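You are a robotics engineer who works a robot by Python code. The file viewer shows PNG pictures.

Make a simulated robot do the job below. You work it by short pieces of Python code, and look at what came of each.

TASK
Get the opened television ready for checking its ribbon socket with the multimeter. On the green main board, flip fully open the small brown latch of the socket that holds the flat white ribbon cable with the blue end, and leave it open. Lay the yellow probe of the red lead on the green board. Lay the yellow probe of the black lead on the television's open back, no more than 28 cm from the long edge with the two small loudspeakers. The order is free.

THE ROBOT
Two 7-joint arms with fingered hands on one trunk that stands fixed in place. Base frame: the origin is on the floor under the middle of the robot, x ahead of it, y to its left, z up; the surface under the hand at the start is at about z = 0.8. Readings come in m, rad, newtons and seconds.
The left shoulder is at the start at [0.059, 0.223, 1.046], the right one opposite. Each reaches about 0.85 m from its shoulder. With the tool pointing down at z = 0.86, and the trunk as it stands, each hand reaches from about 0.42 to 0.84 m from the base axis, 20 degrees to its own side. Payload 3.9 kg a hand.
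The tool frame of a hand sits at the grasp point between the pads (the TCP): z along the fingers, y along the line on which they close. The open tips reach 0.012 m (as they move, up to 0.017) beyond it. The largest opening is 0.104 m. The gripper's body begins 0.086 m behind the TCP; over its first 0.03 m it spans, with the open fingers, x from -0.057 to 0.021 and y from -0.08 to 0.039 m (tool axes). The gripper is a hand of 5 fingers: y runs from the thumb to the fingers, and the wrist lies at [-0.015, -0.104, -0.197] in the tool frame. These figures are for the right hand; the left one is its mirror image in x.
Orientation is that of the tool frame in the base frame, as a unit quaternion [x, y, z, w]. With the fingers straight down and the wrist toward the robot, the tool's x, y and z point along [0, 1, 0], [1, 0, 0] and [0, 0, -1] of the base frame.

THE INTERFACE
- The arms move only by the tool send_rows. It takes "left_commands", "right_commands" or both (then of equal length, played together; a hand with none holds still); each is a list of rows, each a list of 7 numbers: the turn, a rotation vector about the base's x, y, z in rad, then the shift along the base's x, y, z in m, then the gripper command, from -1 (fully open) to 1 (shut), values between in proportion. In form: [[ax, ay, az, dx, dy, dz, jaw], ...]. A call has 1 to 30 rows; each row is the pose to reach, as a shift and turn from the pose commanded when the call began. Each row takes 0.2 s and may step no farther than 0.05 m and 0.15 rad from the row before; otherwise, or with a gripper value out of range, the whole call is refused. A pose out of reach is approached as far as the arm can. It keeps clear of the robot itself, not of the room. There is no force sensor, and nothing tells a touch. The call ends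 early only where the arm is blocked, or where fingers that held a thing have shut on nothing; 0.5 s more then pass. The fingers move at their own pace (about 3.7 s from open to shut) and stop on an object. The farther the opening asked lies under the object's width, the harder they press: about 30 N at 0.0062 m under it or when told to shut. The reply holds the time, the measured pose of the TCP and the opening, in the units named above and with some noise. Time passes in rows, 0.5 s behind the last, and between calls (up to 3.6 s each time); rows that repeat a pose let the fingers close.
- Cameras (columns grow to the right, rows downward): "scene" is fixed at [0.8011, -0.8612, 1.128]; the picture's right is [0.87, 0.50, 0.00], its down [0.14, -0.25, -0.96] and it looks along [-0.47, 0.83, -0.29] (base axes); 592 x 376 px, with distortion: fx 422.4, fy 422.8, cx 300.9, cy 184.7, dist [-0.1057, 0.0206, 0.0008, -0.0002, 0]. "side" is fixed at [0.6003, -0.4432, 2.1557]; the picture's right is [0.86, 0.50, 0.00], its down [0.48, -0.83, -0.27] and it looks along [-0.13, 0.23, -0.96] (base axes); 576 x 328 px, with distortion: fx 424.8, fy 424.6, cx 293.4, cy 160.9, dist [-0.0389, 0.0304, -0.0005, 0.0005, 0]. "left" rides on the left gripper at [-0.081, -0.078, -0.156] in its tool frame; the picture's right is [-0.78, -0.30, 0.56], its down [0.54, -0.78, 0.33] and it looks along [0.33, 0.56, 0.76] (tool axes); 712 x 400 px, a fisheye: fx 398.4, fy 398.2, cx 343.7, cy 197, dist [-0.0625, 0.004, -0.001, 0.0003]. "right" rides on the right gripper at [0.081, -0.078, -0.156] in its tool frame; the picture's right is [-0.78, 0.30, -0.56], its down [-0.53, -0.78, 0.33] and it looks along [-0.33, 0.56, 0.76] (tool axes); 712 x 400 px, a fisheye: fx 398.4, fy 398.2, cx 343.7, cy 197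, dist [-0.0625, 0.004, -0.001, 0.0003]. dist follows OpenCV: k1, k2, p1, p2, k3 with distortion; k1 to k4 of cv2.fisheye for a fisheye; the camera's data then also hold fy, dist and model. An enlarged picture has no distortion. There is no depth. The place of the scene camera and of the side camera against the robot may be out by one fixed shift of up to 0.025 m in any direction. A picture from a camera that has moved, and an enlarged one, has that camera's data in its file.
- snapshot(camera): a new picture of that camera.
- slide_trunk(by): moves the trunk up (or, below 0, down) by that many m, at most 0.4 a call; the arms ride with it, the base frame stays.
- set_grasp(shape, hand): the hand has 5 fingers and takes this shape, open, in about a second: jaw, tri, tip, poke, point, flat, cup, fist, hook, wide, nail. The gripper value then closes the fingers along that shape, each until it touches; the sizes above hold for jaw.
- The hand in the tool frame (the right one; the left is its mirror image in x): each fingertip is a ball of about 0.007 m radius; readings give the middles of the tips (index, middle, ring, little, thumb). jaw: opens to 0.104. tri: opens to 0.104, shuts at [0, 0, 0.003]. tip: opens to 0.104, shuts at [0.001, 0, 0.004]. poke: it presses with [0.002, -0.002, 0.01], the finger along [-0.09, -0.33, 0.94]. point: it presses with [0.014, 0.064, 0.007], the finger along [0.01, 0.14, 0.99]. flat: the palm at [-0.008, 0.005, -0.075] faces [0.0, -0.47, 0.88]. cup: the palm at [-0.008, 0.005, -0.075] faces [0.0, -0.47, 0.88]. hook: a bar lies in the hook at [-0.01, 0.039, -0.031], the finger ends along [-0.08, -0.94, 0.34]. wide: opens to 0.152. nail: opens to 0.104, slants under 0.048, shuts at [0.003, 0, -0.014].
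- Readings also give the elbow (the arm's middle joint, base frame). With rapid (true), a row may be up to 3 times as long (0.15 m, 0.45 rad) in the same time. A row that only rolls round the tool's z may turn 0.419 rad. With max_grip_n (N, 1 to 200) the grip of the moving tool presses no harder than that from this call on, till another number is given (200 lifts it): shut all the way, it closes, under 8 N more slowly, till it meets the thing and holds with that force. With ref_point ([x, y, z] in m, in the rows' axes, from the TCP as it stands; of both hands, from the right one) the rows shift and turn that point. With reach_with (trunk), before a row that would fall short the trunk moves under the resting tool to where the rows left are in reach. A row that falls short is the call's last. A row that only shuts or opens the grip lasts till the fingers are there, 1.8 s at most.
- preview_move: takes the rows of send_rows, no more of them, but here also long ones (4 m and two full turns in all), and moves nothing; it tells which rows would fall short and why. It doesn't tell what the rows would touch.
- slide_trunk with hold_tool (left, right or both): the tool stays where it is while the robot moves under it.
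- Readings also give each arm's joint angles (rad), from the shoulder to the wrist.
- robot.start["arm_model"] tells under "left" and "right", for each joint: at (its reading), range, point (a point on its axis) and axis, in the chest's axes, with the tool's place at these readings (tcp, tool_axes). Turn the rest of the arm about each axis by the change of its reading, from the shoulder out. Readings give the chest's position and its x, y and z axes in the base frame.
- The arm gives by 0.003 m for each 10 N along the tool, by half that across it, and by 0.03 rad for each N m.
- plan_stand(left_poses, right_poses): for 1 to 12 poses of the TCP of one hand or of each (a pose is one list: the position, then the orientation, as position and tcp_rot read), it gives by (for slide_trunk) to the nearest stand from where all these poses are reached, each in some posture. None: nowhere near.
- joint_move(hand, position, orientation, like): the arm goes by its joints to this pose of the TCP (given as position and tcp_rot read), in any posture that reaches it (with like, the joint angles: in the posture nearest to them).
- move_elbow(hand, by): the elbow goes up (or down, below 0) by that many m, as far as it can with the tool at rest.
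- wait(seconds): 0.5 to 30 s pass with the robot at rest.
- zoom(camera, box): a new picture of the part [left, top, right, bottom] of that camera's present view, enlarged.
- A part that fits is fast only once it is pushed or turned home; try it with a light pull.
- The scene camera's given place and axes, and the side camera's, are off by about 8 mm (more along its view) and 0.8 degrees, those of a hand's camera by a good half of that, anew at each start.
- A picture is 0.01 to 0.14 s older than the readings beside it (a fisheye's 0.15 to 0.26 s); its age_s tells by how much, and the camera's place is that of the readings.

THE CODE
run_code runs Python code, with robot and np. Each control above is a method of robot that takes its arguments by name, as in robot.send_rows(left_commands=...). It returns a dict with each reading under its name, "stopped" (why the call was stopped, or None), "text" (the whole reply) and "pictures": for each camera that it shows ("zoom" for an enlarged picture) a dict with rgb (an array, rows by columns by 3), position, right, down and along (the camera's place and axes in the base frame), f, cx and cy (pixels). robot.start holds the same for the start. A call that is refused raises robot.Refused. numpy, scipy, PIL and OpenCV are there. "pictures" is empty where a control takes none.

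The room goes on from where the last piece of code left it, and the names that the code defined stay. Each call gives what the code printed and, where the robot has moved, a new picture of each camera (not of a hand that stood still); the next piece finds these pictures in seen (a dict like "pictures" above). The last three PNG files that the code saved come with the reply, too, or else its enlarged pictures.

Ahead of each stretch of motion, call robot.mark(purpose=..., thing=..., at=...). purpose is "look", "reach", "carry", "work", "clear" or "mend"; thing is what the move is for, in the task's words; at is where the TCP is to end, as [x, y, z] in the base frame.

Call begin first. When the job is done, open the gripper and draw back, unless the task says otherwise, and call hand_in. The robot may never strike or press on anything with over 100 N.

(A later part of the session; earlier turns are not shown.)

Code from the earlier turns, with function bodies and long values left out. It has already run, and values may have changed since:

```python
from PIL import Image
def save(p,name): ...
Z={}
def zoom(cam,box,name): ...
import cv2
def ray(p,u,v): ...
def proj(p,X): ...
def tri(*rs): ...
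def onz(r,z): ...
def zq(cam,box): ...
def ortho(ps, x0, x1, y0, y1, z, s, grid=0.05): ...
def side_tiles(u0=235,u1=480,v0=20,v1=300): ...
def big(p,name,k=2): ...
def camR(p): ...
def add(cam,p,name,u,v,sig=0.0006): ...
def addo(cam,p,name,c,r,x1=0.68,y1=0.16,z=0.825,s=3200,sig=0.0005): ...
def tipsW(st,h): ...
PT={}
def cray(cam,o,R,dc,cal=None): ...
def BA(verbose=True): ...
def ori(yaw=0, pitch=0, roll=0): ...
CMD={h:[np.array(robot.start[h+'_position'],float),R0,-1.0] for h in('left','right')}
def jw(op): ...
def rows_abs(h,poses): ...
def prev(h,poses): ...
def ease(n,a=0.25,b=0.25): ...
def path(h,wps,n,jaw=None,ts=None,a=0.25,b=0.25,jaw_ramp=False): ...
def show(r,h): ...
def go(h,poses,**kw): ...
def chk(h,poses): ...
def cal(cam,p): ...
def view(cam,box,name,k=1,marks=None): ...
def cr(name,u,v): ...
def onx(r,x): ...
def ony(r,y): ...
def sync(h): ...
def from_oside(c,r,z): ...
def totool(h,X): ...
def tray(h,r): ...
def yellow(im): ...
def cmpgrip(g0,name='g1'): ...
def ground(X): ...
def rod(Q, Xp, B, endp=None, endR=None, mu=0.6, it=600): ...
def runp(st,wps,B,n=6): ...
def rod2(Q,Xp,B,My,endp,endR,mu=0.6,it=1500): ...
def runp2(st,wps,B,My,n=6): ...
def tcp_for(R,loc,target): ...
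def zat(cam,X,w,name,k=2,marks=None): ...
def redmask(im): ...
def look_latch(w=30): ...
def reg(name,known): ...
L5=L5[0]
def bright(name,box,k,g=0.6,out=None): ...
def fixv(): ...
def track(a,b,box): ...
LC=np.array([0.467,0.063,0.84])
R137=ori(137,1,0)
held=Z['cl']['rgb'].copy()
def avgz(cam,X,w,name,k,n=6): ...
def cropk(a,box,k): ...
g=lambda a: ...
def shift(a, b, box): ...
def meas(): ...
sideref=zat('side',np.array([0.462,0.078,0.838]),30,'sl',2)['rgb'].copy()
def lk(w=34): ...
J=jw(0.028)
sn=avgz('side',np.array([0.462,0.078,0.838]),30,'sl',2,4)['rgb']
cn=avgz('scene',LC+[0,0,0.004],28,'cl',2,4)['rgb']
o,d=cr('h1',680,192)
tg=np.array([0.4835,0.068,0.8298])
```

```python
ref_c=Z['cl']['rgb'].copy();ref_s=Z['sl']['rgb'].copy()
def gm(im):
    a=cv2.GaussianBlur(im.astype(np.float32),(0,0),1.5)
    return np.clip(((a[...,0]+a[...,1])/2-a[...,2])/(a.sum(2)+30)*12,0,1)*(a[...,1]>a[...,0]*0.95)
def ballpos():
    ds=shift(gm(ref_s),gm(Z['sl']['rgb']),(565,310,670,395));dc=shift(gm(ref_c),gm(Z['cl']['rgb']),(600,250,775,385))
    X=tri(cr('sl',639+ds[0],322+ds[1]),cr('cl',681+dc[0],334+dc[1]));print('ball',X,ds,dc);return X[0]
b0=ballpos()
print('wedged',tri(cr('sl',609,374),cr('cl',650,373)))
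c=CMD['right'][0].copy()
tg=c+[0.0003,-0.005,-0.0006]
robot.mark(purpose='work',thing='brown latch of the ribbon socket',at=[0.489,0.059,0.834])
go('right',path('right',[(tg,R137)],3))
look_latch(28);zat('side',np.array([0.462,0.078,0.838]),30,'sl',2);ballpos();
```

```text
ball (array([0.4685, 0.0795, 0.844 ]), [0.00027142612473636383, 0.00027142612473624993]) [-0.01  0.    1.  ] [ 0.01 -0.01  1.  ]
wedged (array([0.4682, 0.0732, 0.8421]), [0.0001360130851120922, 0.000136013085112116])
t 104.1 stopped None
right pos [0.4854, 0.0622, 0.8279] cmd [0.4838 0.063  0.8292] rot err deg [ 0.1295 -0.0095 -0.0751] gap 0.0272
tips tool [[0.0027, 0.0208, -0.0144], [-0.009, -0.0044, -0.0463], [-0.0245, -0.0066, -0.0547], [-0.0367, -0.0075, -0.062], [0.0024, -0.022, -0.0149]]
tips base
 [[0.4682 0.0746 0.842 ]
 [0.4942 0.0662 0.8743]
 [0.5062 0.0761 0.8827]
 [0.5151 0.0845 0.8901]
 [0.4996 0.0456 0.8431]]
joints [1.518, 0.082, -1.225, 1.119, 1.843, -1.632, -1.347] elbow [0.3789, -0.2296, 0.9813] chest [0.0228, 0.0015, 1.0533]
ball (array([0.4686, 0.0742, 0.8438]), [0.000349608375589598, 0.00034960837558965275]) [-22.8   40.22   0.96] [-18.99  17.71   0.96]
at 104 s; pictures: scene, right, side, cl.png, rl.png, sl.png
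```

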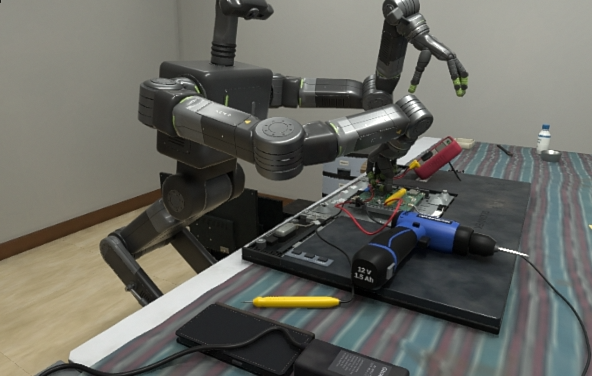

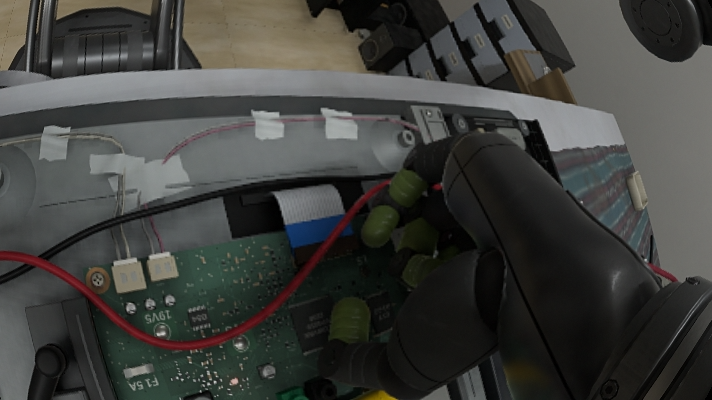

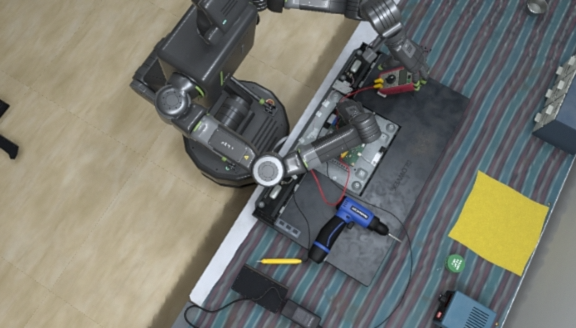

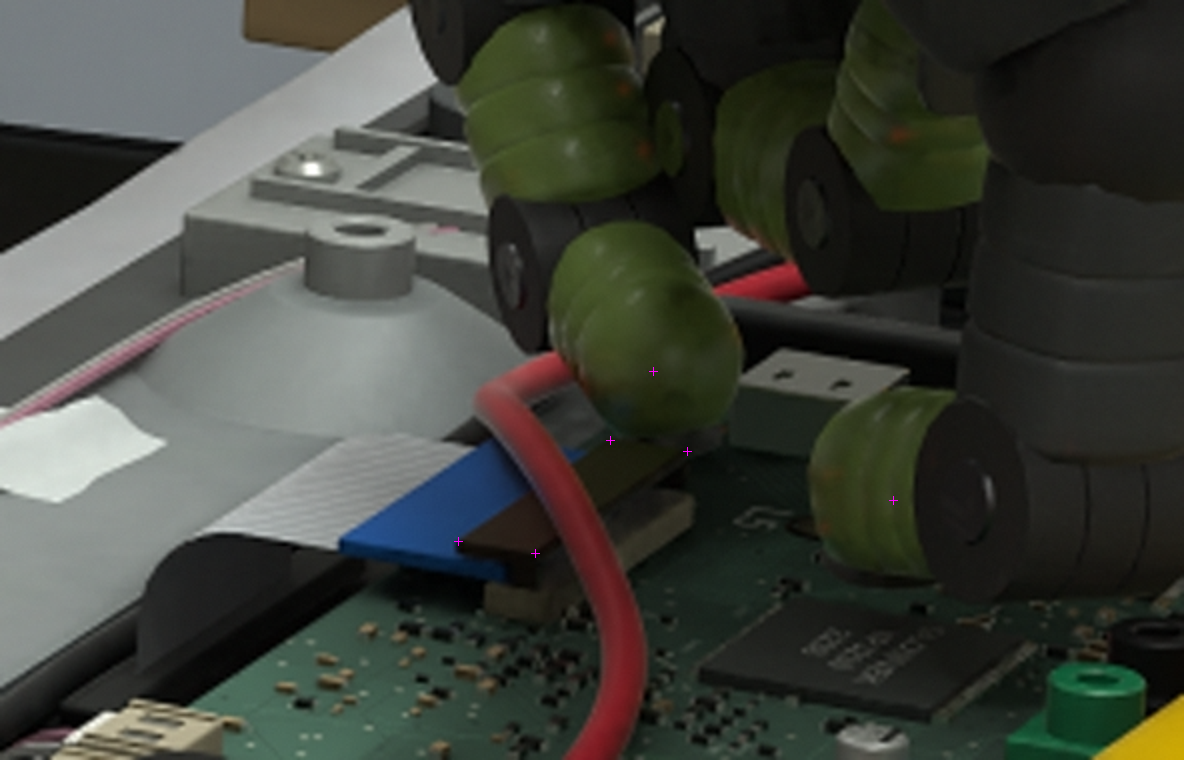

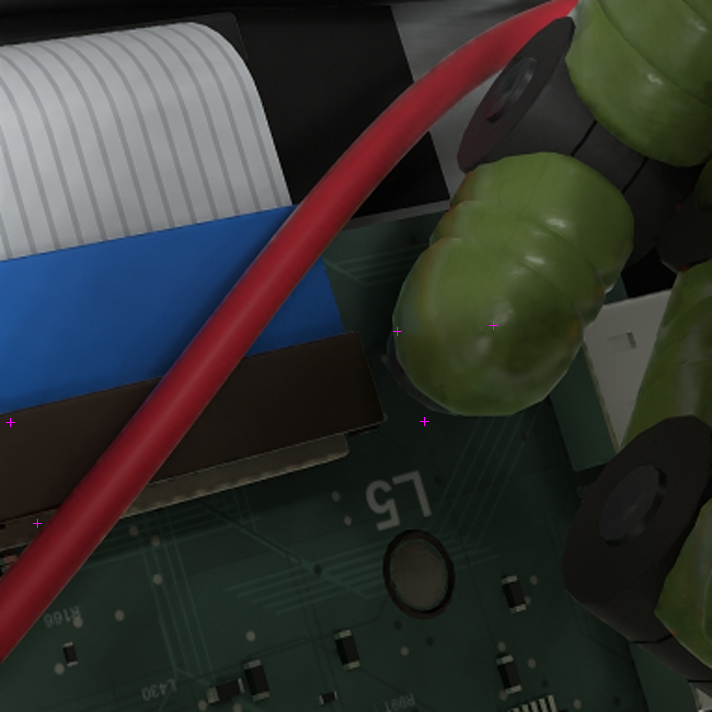

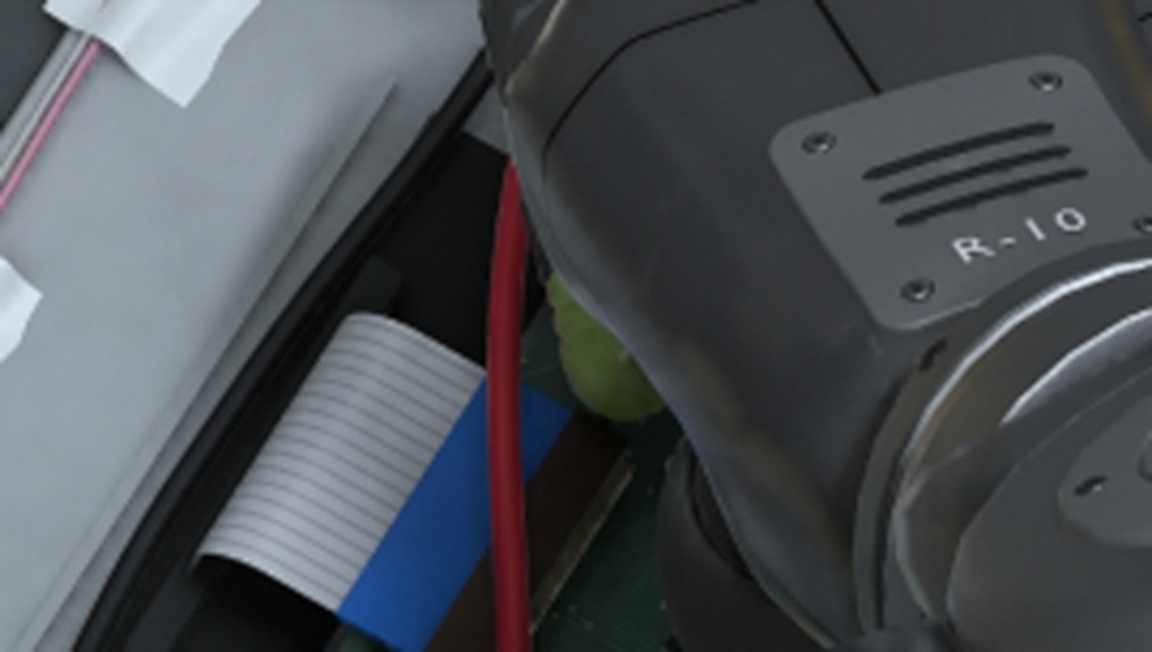

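```python
avgz('scene',LC+[0,0,0.004],28,'cl',2,5);avgz('right',LC,110,'rl',1,5)
rr=reg('rl',[(PT['latchNL'],357,332),(PT['latchFL'],384,421)])
B=tri(rr(488,321),cr('cl',662,352),cr('sl',616,362));print('ball',B,tri(rr(488,321),cr('cl',662,352)))
D=tri(rr(517,92),cr('cl',512,272));print('disc',D,R137.inv().apply(D[0]-B[0]))
print('NL',tri(rr(357,332),cr('cl',610,440),cr('sl',577,409)),'FL',tri(rr(384,421),cr('cl',686,450),cr('sl',631,439)),'L5',tri(rr(418,574),cr('cl',826,527)),L5)
bright('cl',[560,330,780,520],5,g=0.42);bright('rl',[320,290,500,450],6,g=0.42)
```

```text
shift [0.0008 0.0022 0.0017]
ball (array([0.4686, 0.0748, 0.8441]), [0.000984631655147757, 0.0004476468982352039, 0.0008049997348680331]) (array([0.4684, 0.0767, 0.8432]), [0.0002665440890279172, 0.00026654408902801485])
disc (array([0.4522, 0.0841, 0.8461]), [0.0005769181976664191, 0.0005769181976663393]) [ 0.0044  0.0183 -0.0024]
NL (array([0.4664, 0.0699, 0.8367]), [4.1098907531919154e-05, 8.451353687711272e-05, 0.00012487401535695377]) FL (array([0.4732, 0.0697, 0.8369]), [9.307585289782097e-05, 6.194615378439817e-05, 0.00010924334263224858]) L5 (array([0.4848, 0.0729, 0.831 ]), [7.593986854822011e-05, 7.593986854830502e-05]) [0.4844 0.0735 0.8308]
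at 104 s; pictures: rl.png, cl_b.png, rl_b.png
```

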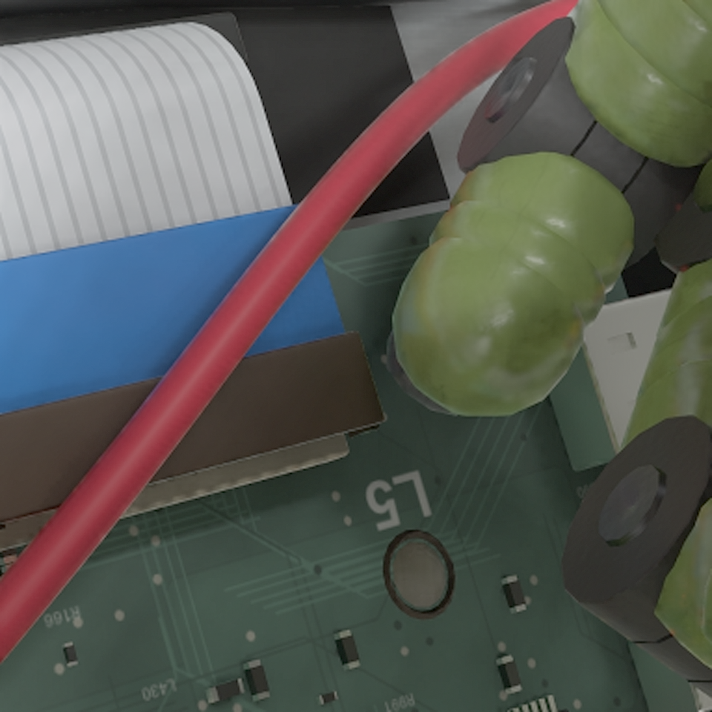

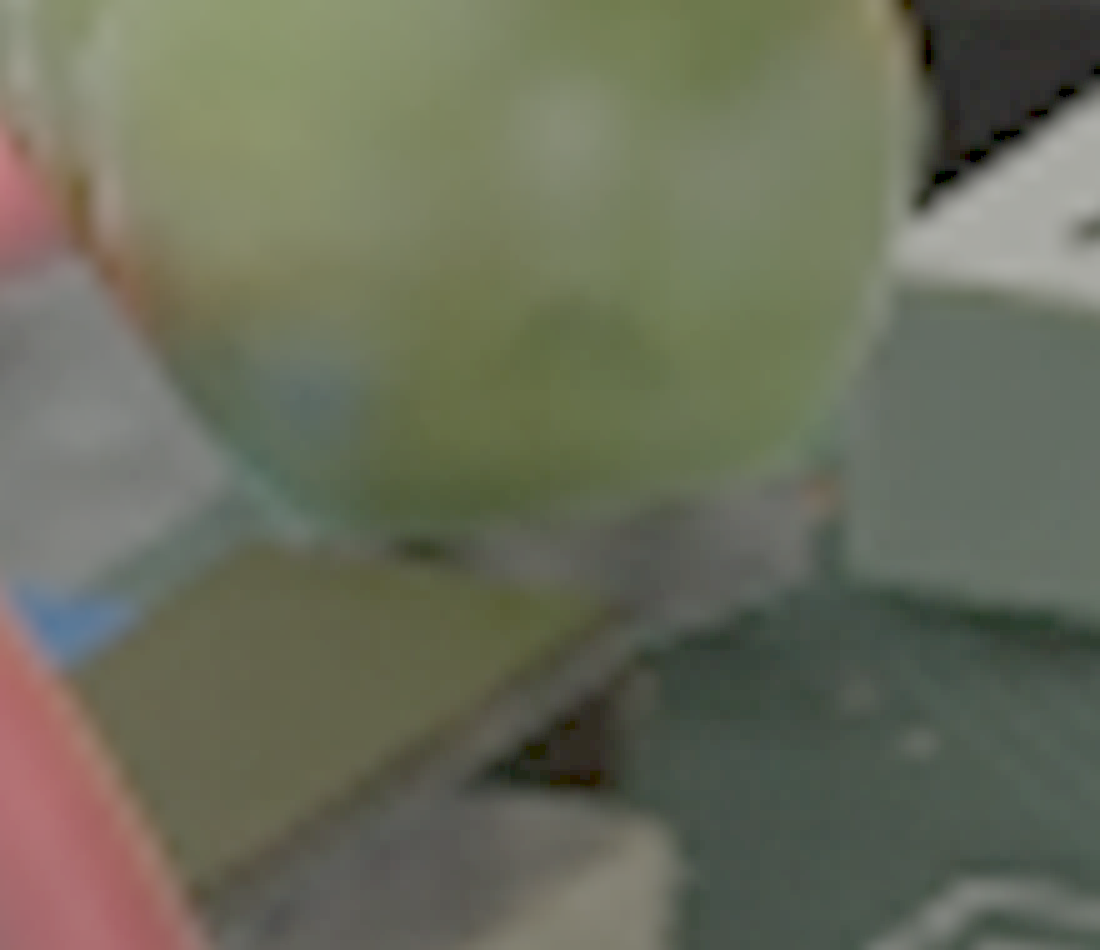

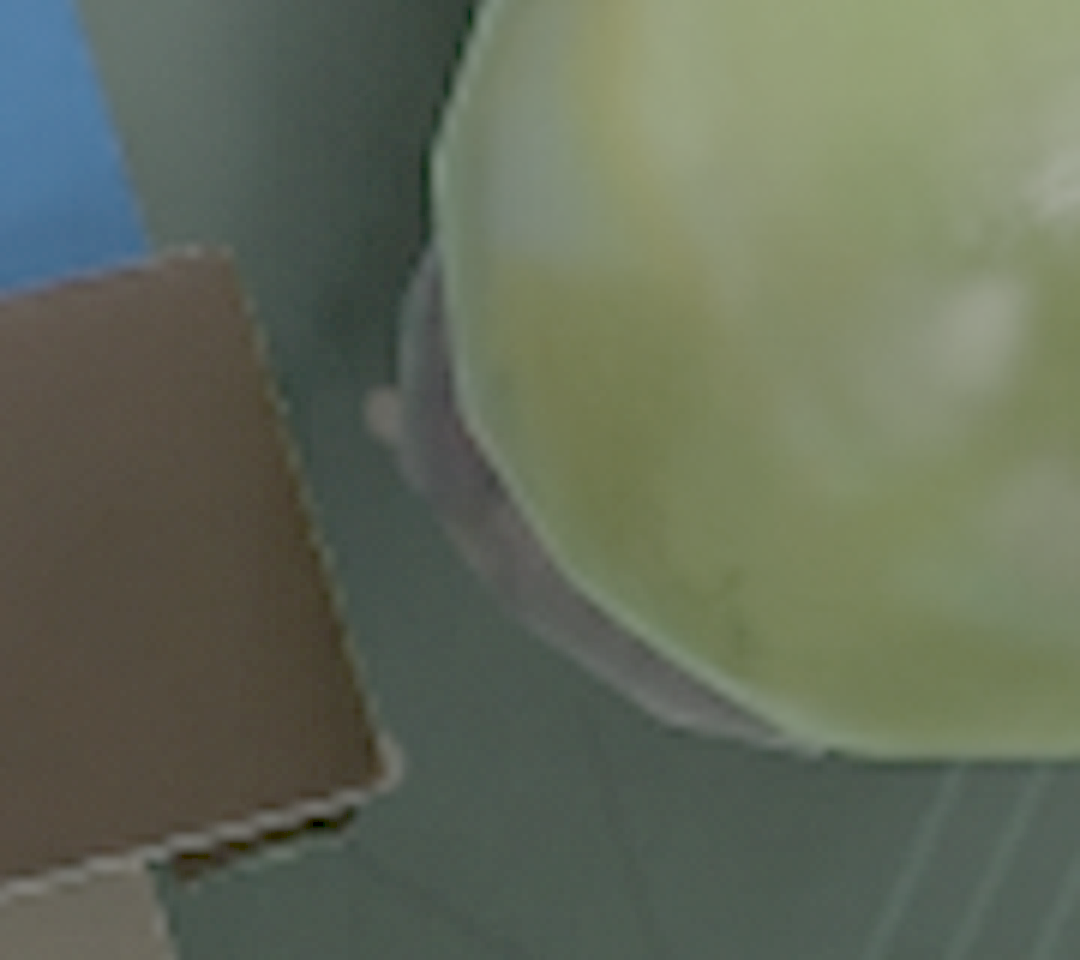

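```python
c=CMD['right'][0].copy()
ps=[(c+[-0.0003,-0.0005,-0.0007],R137,J),(c+[-0.0003,-0.0022,-0.0008],R137,J),(c+[-0.0003,-0.0038,-0.0008],R137,J)]
go('right',ps)
def lk2():
    look_latch(28);zat('side',np.array([0.462,0.078,0.838]),30,'sl',2);ballpos();b=Z['cl']['rgb']
    print('blue',shift(ref_c,b,(320,515,400,570)),'latch',shift(ref_c,b,(470,505,535,550)),'thumb',shift(ref_c,b,(850,400,1030,550)))
lk2()
```

```text
t 105.2 stopped None
right pos [0.4847, 0.0613, 0.8274] cmd [0.4835 0.0592 0.8284] rot err deg [ 0.1764 -0.1151 -0.2249] gap 0.0289
tips tool [[0.0026, 0.0232, -0.0124], [-0.009, -0.0044, -0.0463], [-0.0245, -0.0066, -0.0547], [-0.0367, -0.0075, -0.062], [0.0024, -0.022, -0.0149]]
tips base
 [[0.4658 0.0754 0.8394]
 [0.4934 0.0653 0.8738]
 [0.5055 0.0751 0.8823]
 [0.5144 0.0835 0.8896]
 [0.4989 0.0446 0.8427]]
joints [1.515, 0.093, -1.223, 1.133, 1.843, -1.63, -1.342] elbow [0.3806, -0.2327, 0.9797] chest [0.0232, 0.001, 1.0533]
ball (array([0.4673, 0.0733, 0.8431]), [0.0004041882678522462, 0.00040418826785217505]) [-39.07  43.8    0.84] [-37.75  26.26   0.95]
blue [-0.04  0.23  1.  ] latch [-0.    0.01  1.  ] thumb [-36.19  34.13   0.99]
at 105 s; pictures: scene, side, cl.png, rl.png, sl.png
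```

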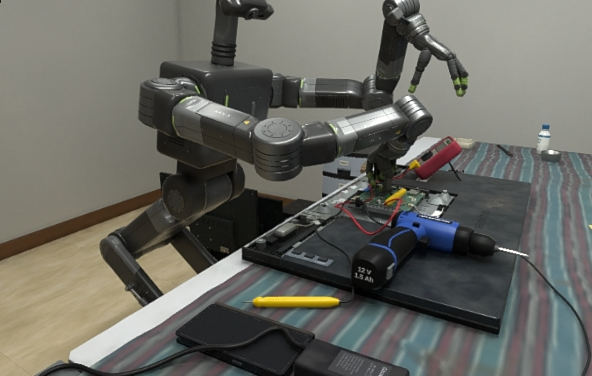

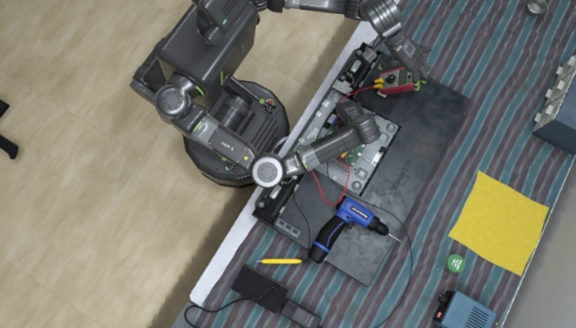

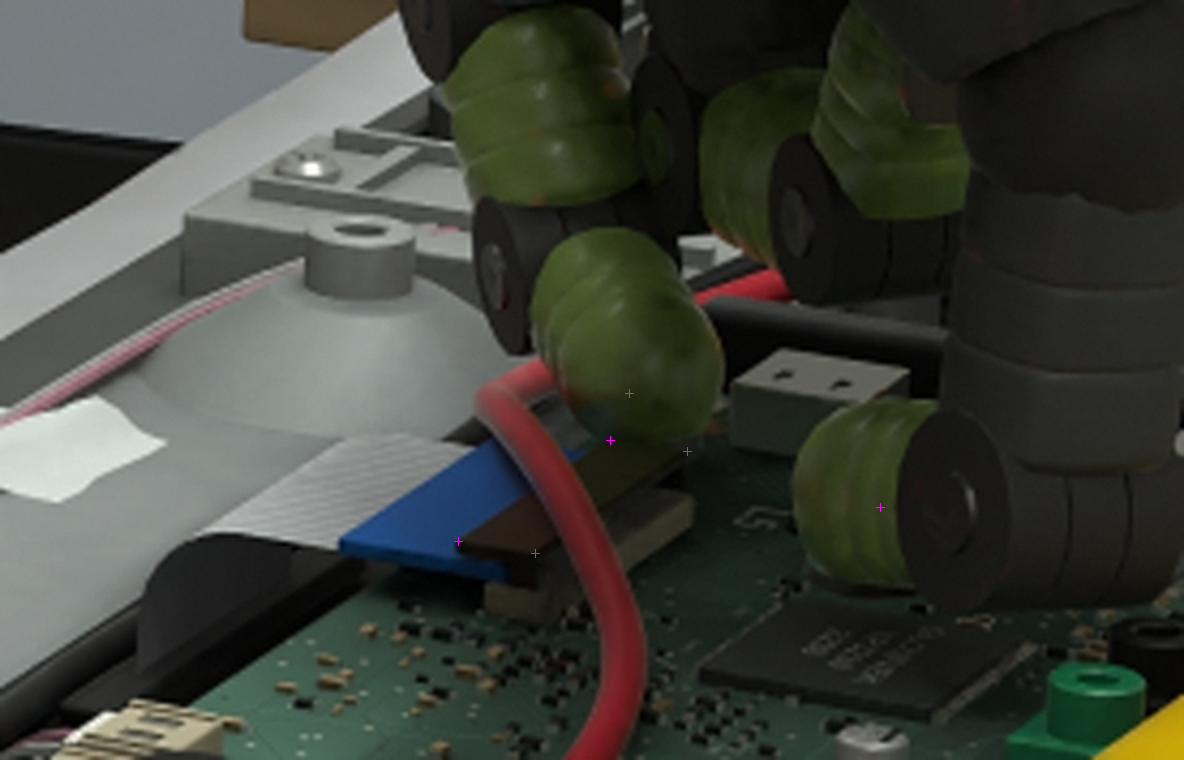

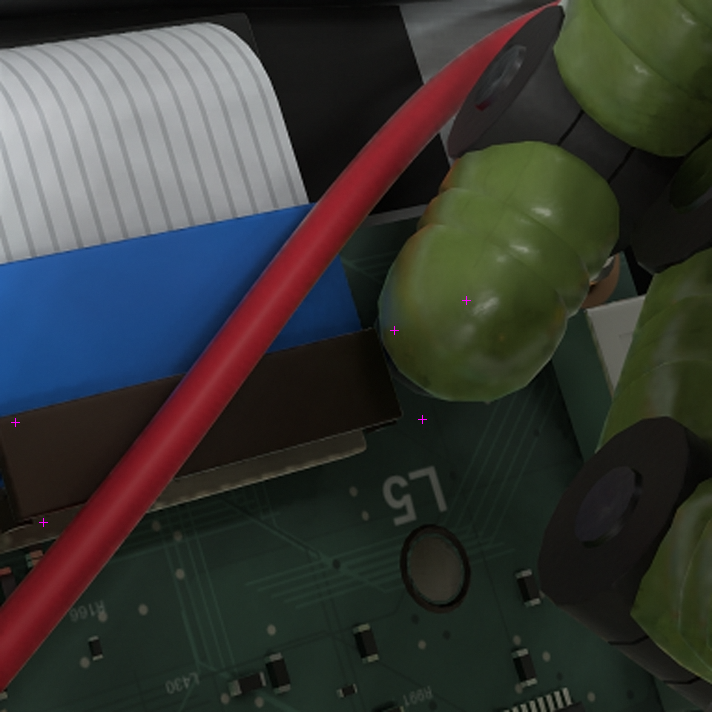

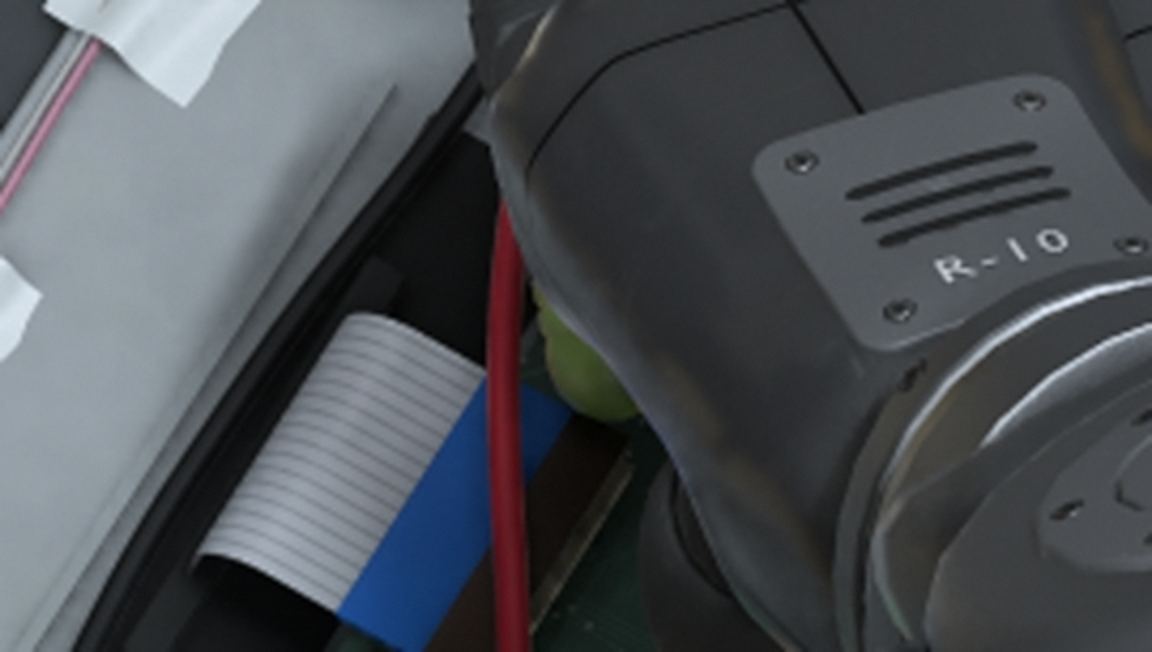

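```python
c=CMD['right'][0].copy()
ps=[(c+[0.0002*i,-0.0002*i,0.0007*i],R137,J) for i in range(1,5)]
go('right',ps);lk2()
```

```text
t 106.6 stopped None
right pos [0.4843, 0.0596, 0.8291] cmd [0.4843 0.0584 0.8312] rot err deg [ 0.0256 -0.0557 -0.2262] gap 0.0298
tips tool [[0.0026, 0.0232, -0.0124], [-0.009, -0.0044, -0.0463], [-0.0245, -0.0066, -0.0547], [-0.0367, -0.0075, -0.062], [0.0024, -0.022, -0.0149]]
tips base
 [[0.4654 0.0737 0.8411]
 [0.493  0.0637 0.8755]
 [0.5051 0.0736 0.8839]
 [0.5141 0.0819 0.8913]
 [0.4985 0.043  0.8444]]
joints [1.518, 0.094, -1.222, 1.134, 1.843, -1.634, -1.34] elbow [0.3818, -0.2357, 0.9773] chest [0.0234, 0.0014, 1.0532]
ball (array([0.4673, 0.0735, 0.844 ]), [0.0004933198541002433, 0.0004933198541002083]) [-37.79  38.85   0.87] [-34.92  15.39   0.96]
blue [-1.88 -2.23  1.  ] latch [-0.14 -0.96  1.  ] thumb [-32.96  20.27   0.98]
at 107 s; pictures: scene, side, cl.png, rl.png, sl.png
```

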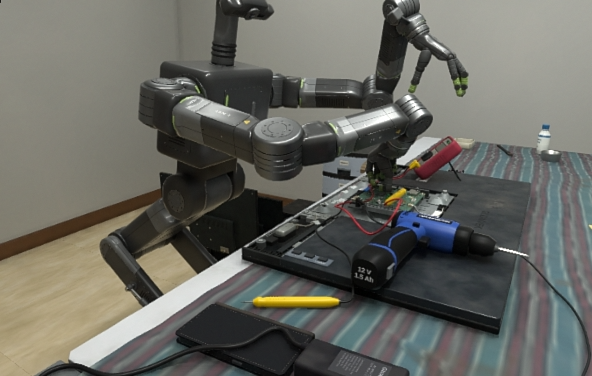

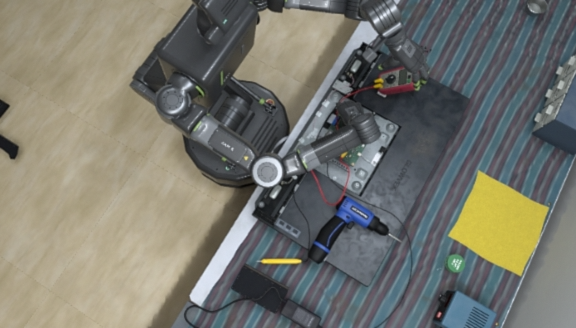

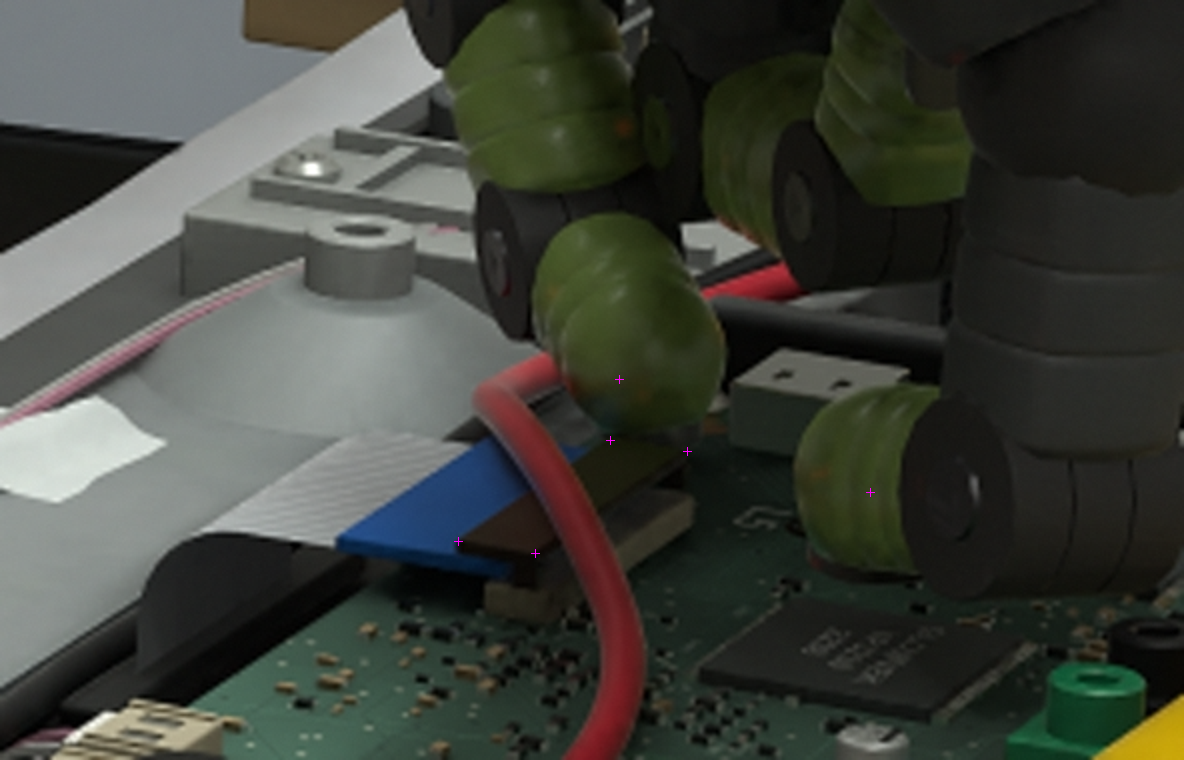

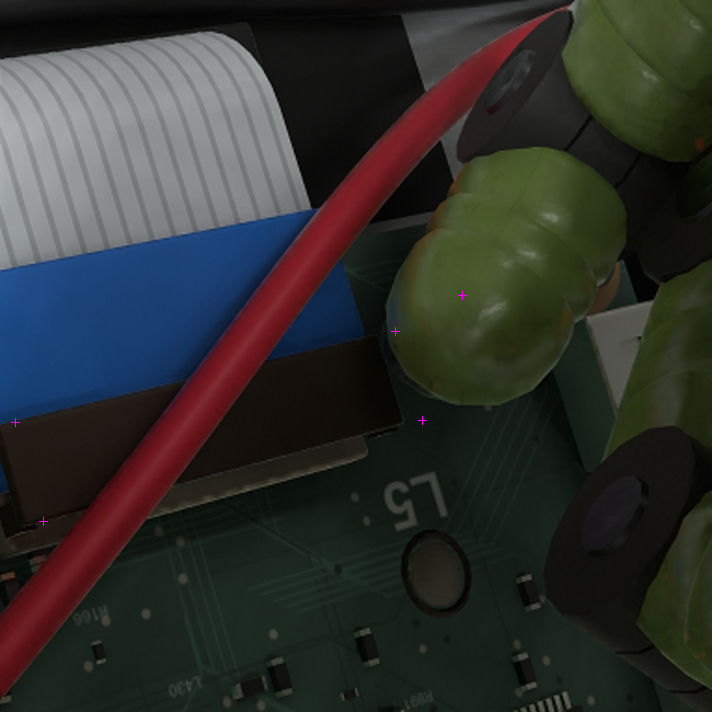

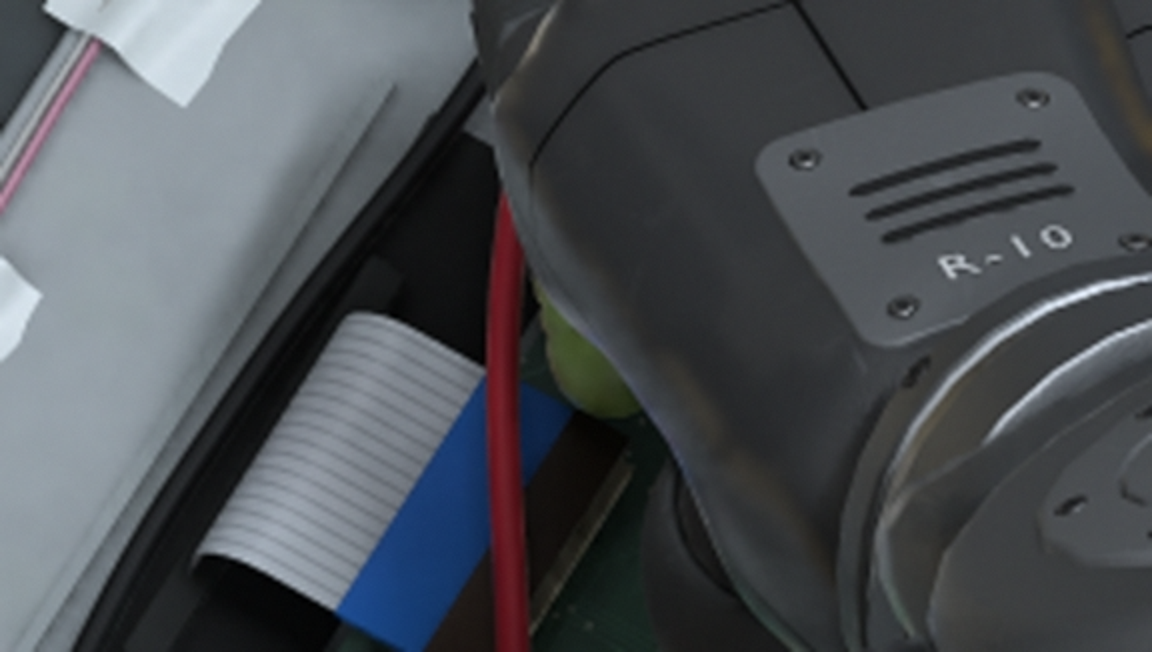

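```python
c=CMD['right'][0].copy()
ps=[(c+[0.0002,-0.0012,0.0],R137,J),(c+[0.0004,-0.002,0.0003],R137,J),(c+[0.0005,-0.0022,0.0007],R137,J)]
go('right',ps);lk2()
```

```text
t 107.5 stopped None
right pos [0.4843, 0.0597, 0.8292] cmd [0.4848 0.0562 0.8319] rot err deg [ 0.0256 -0.0557 -0.2262] gap 0.0295
tips tool [[0.0026, 0.0232, -0.0124], [-0.009, -0.0044, -0.0463], [-0.0245, -0.0066, -0.0547], [-0.0367, -0.0075, -0.062], [0.0024, -0.022, -0.0149]]
tips base
 [[0.4654 0.0738 0.8412]
 [0.493  0.0638 0.8756]
 [0.5051 0.0737 0.884 ]
 [0.5141 0.082  0.8914]
 [0.4985 0.0431 0.8445]]
joints [1.518, 0.096, -1.222, 1.134, 1.843, -1.634, -1.34] elbow [0.3818, -0.2357, 0.9773] chest [0.0224, 0.0036, 1.0528]
ball (array([0.4674, 0.0734, 0.8441]), [0.00043176657562893226, 0.00043176657562898706]) [-36.79  39.78   0.88] [-34.92  15.1    0.97]
blue [-2.05 -2.45  1.  ] latch [-0.86 -1.02  1.  ] thumb [-33.24  19.3    0.98]
at 108 s; pictures: scene, side, cl.png, rl.png, sl.png
```

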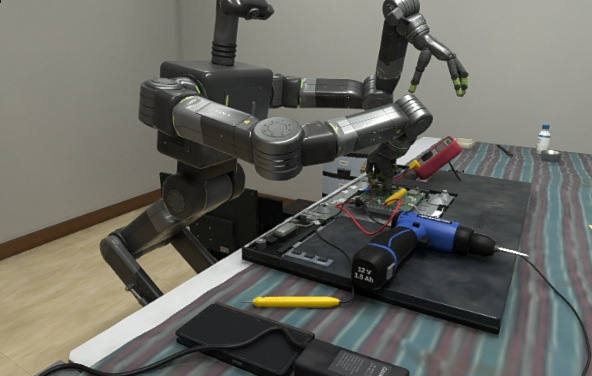

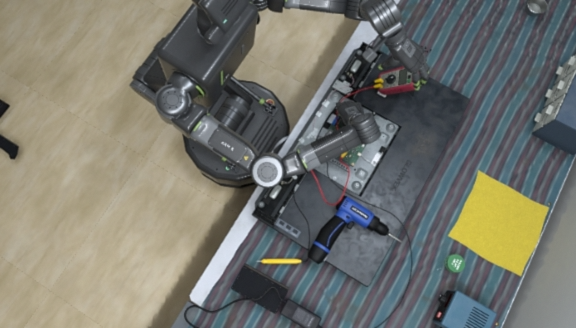

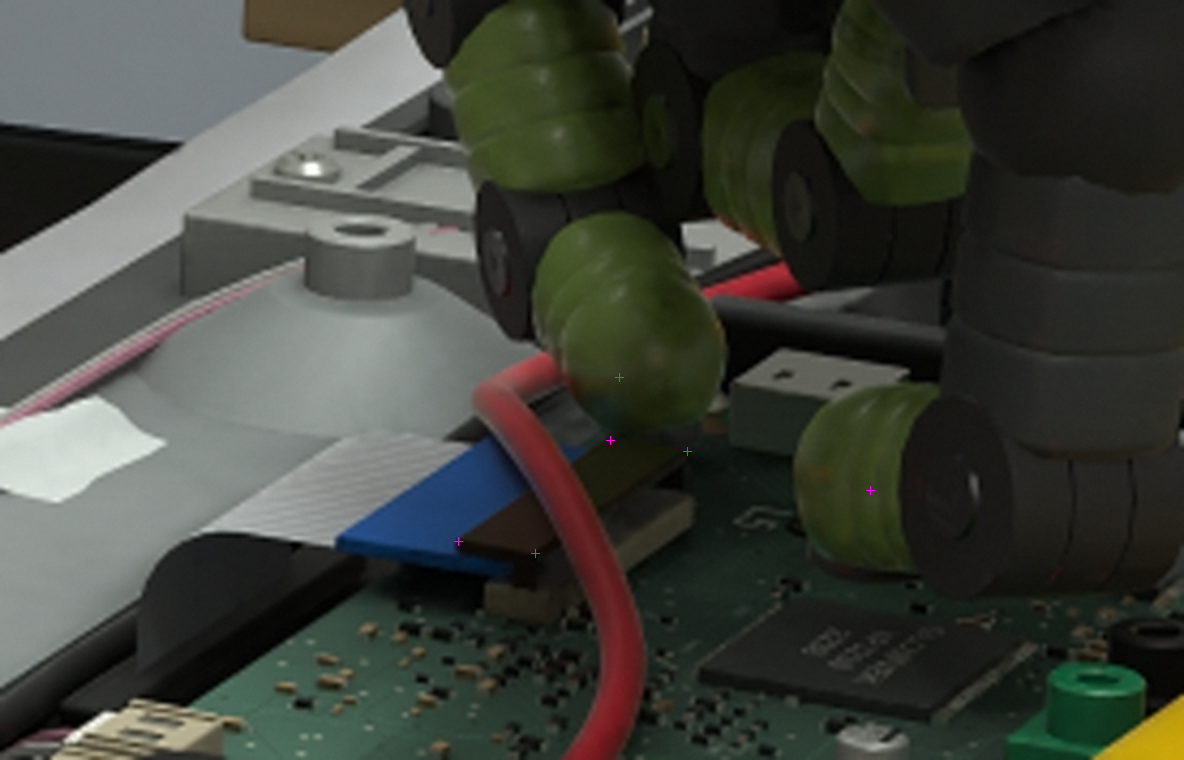

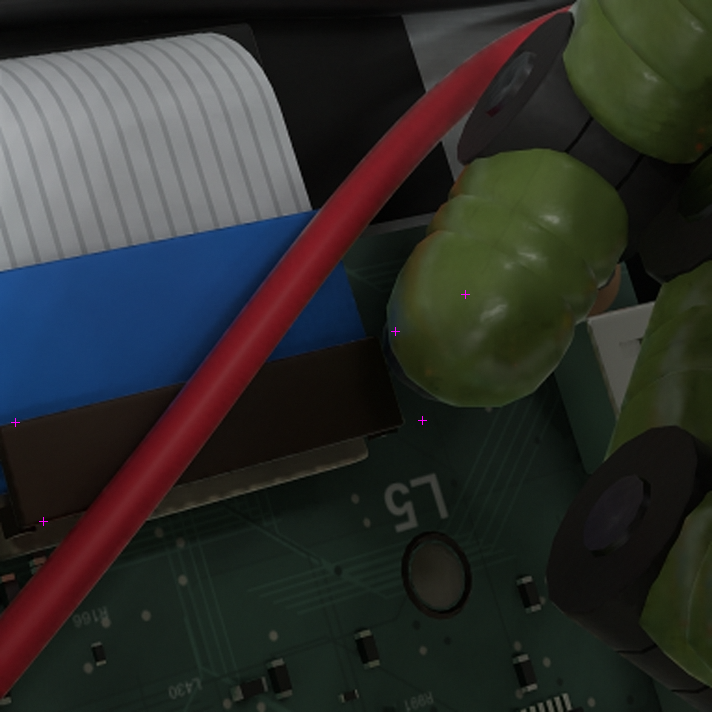

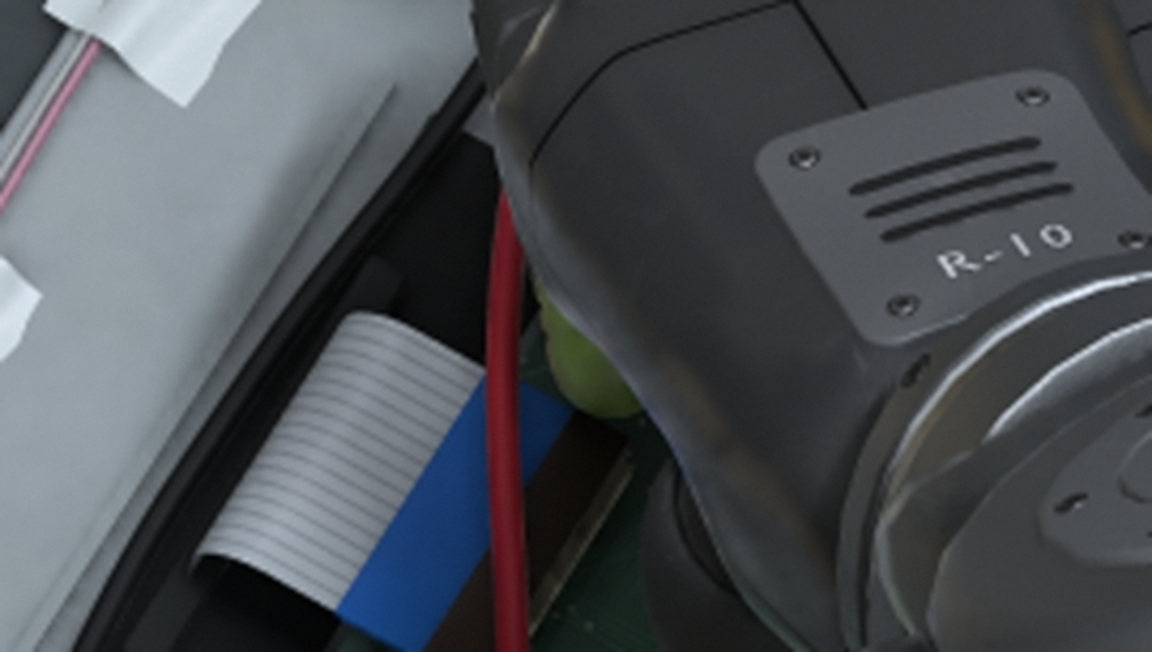

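```python
c=CMD['right'][0].copy()
ps=[(c+[0.0001,-0.001,0.0003],R137,J),(c+[0.0002,-0.0015,0.001],R137,J),(c+[0.0004,-0.0015,0.0018],R137,J)]
go('right',ps);lk2()
```

```text
t 109.4 stopped None
right pos [0.4864, 0.0564, 0.8316] cmd [0.4852 0.0547 0.8337] rot err deg [ 0.1295 -0.0095 -0.0751] gap 0.0279
tips tool [[0.0013, 0.0204, -0.0139], [-0.009, -0.0044, -0.0463], [-0.0245, -0.0066, -0.0547], [-0.0367, -0.0075, -0.062], [0.0024, -0.022, -0.0149]]
tips base
 [[0.4704 0.0695 0.8452]
 [0.4952 0.0604 0.878 ]
 [0.5072 0.0703 0.8864]
 [0.5161 0.0787 0.8938]
 [0.5006 0.0398 0.8468]]
joints [1.522, 0.096, -1.216, 1.129, 1.845, -1.644, -1.346] elbow [0.3807, -0.235, 0.9816] chest [0.0233, 0.0012, 1.0533]
ball (array([0.4713, 0.062 , 0.8493]), [0.0010102500636203406, 0.0010102500636203211]) [-56.32 123.57   0.41] [-28.71  -3.43   0.94]
blue [-0.02  0.29  1.  ] latch [-0.13 -0.02  1.  ] thumb [-30.64  -0.65   0.98]
at 109 s; pictures: scene, right, side, cl.png, rl.png, sl.png
```

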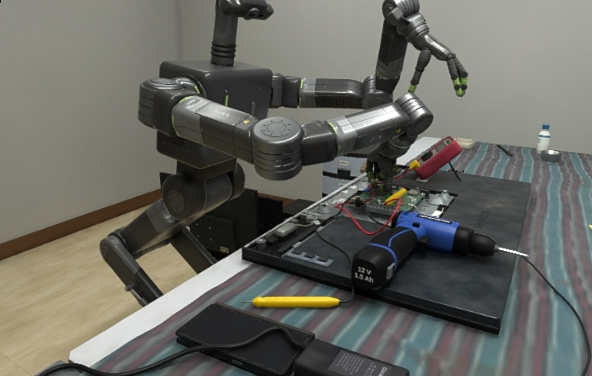

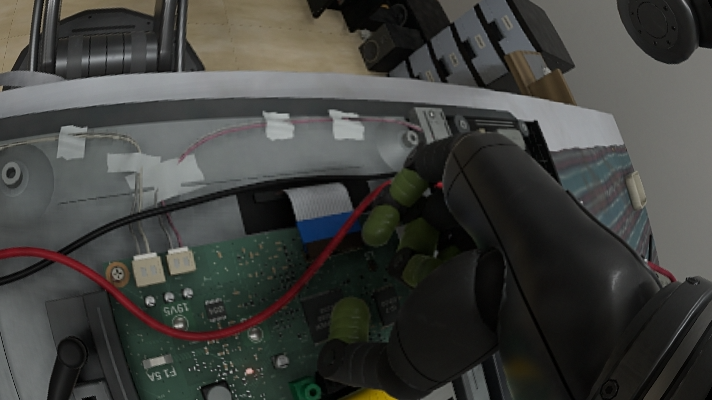

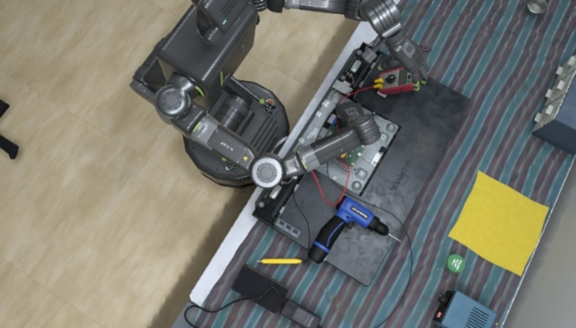

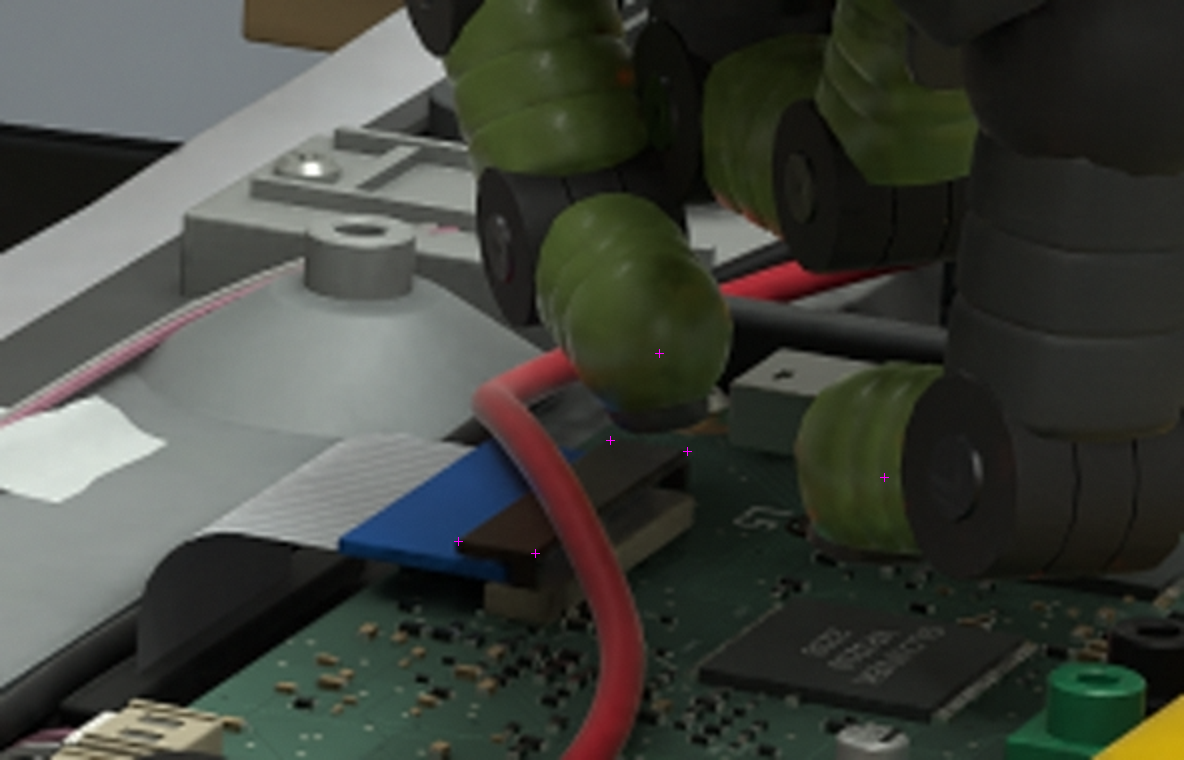

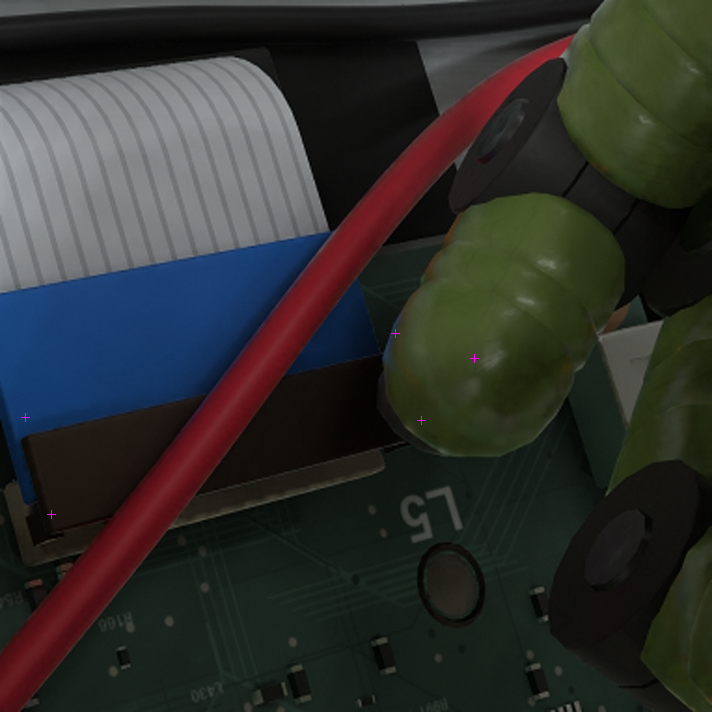

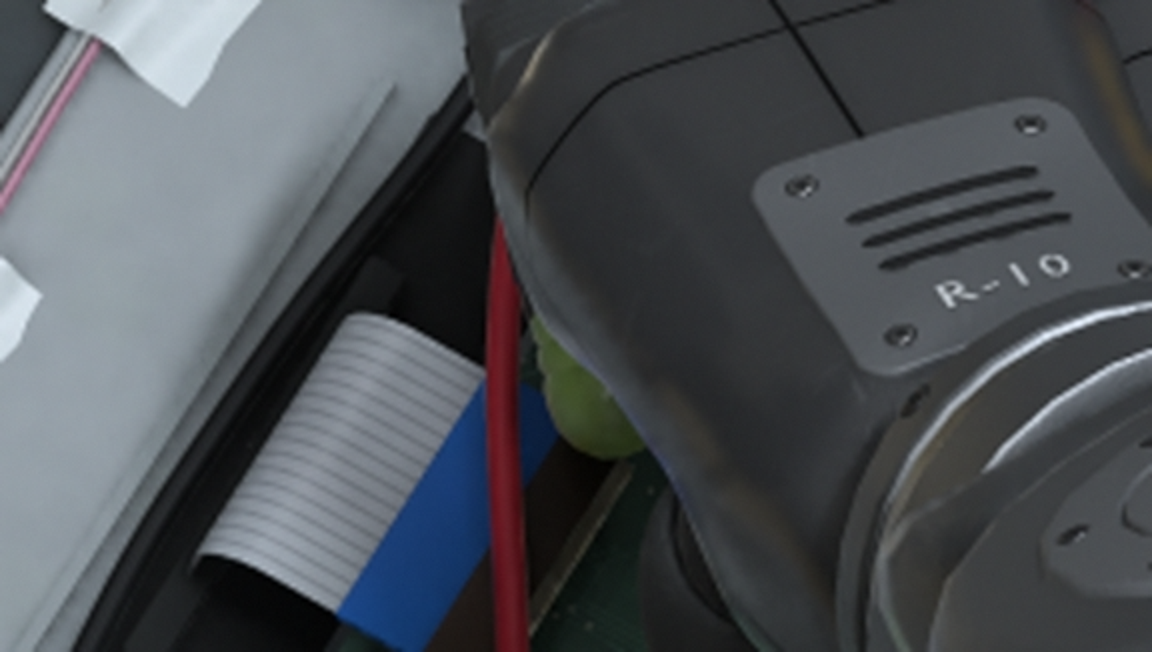

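```python
now=avgz('scene',LC+[0,0,0.004],28,'cl',2,4)['rgb']
Image.fromarray(np.clip(128+3*(g(now.astype(float))-g(cn.astype(float))),0,255).astype(np.uint8)).save('cmp1.png')
print(shift(cn,now,(560,560,680,710)),shift(cn,now,(460,370,540,440)))
# lead height over the latch
avgz('right',LC,110,'rl',1,3)
rr=reg('rl',[(PT['latchNR'],33,436),(L5,451,584)])
def lead_pts(name,rows):
    im=Z[name]['rgb'].astype(float);red=(im[...,0]>1.6*im[...,1])&(im[...,0]>70)
    out=[]
    for v in rows:
        u=np.where(red[v])[0]
        if len(u): out.append((u.mean(),v))
    return out
LS=lead_pts('sl',range(300,650,25));LCp=lead_pts('cl',range(405,755,3))
for u,v in LS:
    best=min((tri(cr('sl',u,v),cr('cl',a,b)) for a,b in LCp),key=lambda t:t[1][0]);print(best[0],round(best[1][0]*1000,2))
```

```text
[-1.63  0.12  0.97] [-1.39  0.88  0.99]
shift [-0.0013 -0.0009  0.0019]
[0.4534 0.0775 0.8359] 0.21
[0.4547 0.0743 0.8369] 0.12
[0.456  0.0713 0.8379] 0.01
[0.4574 0.0685 0.8383] 0.05
[0.4588 0.0658 0.8387] 0.05
[0.4603 0.0631 0.8391] 0.02
[0.4619 0.0606 0.8393] 0.01
[0.4635 0.0583 0.8391] 0.04
[0.465  0.0557 0.8392] 0.04
[0.4666 0.0532 0.8393] 0.03
[0.4682 0.0509 0.8391] 0.04
[0.4696 0.0482 0.8395] 0.02
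[0.471  0.0457 0.8394] 0.02
[0.4726 0.0435 0.8389] 0.02
at 109 s; pictures: cl.png, cmp1.png, rl.png
```

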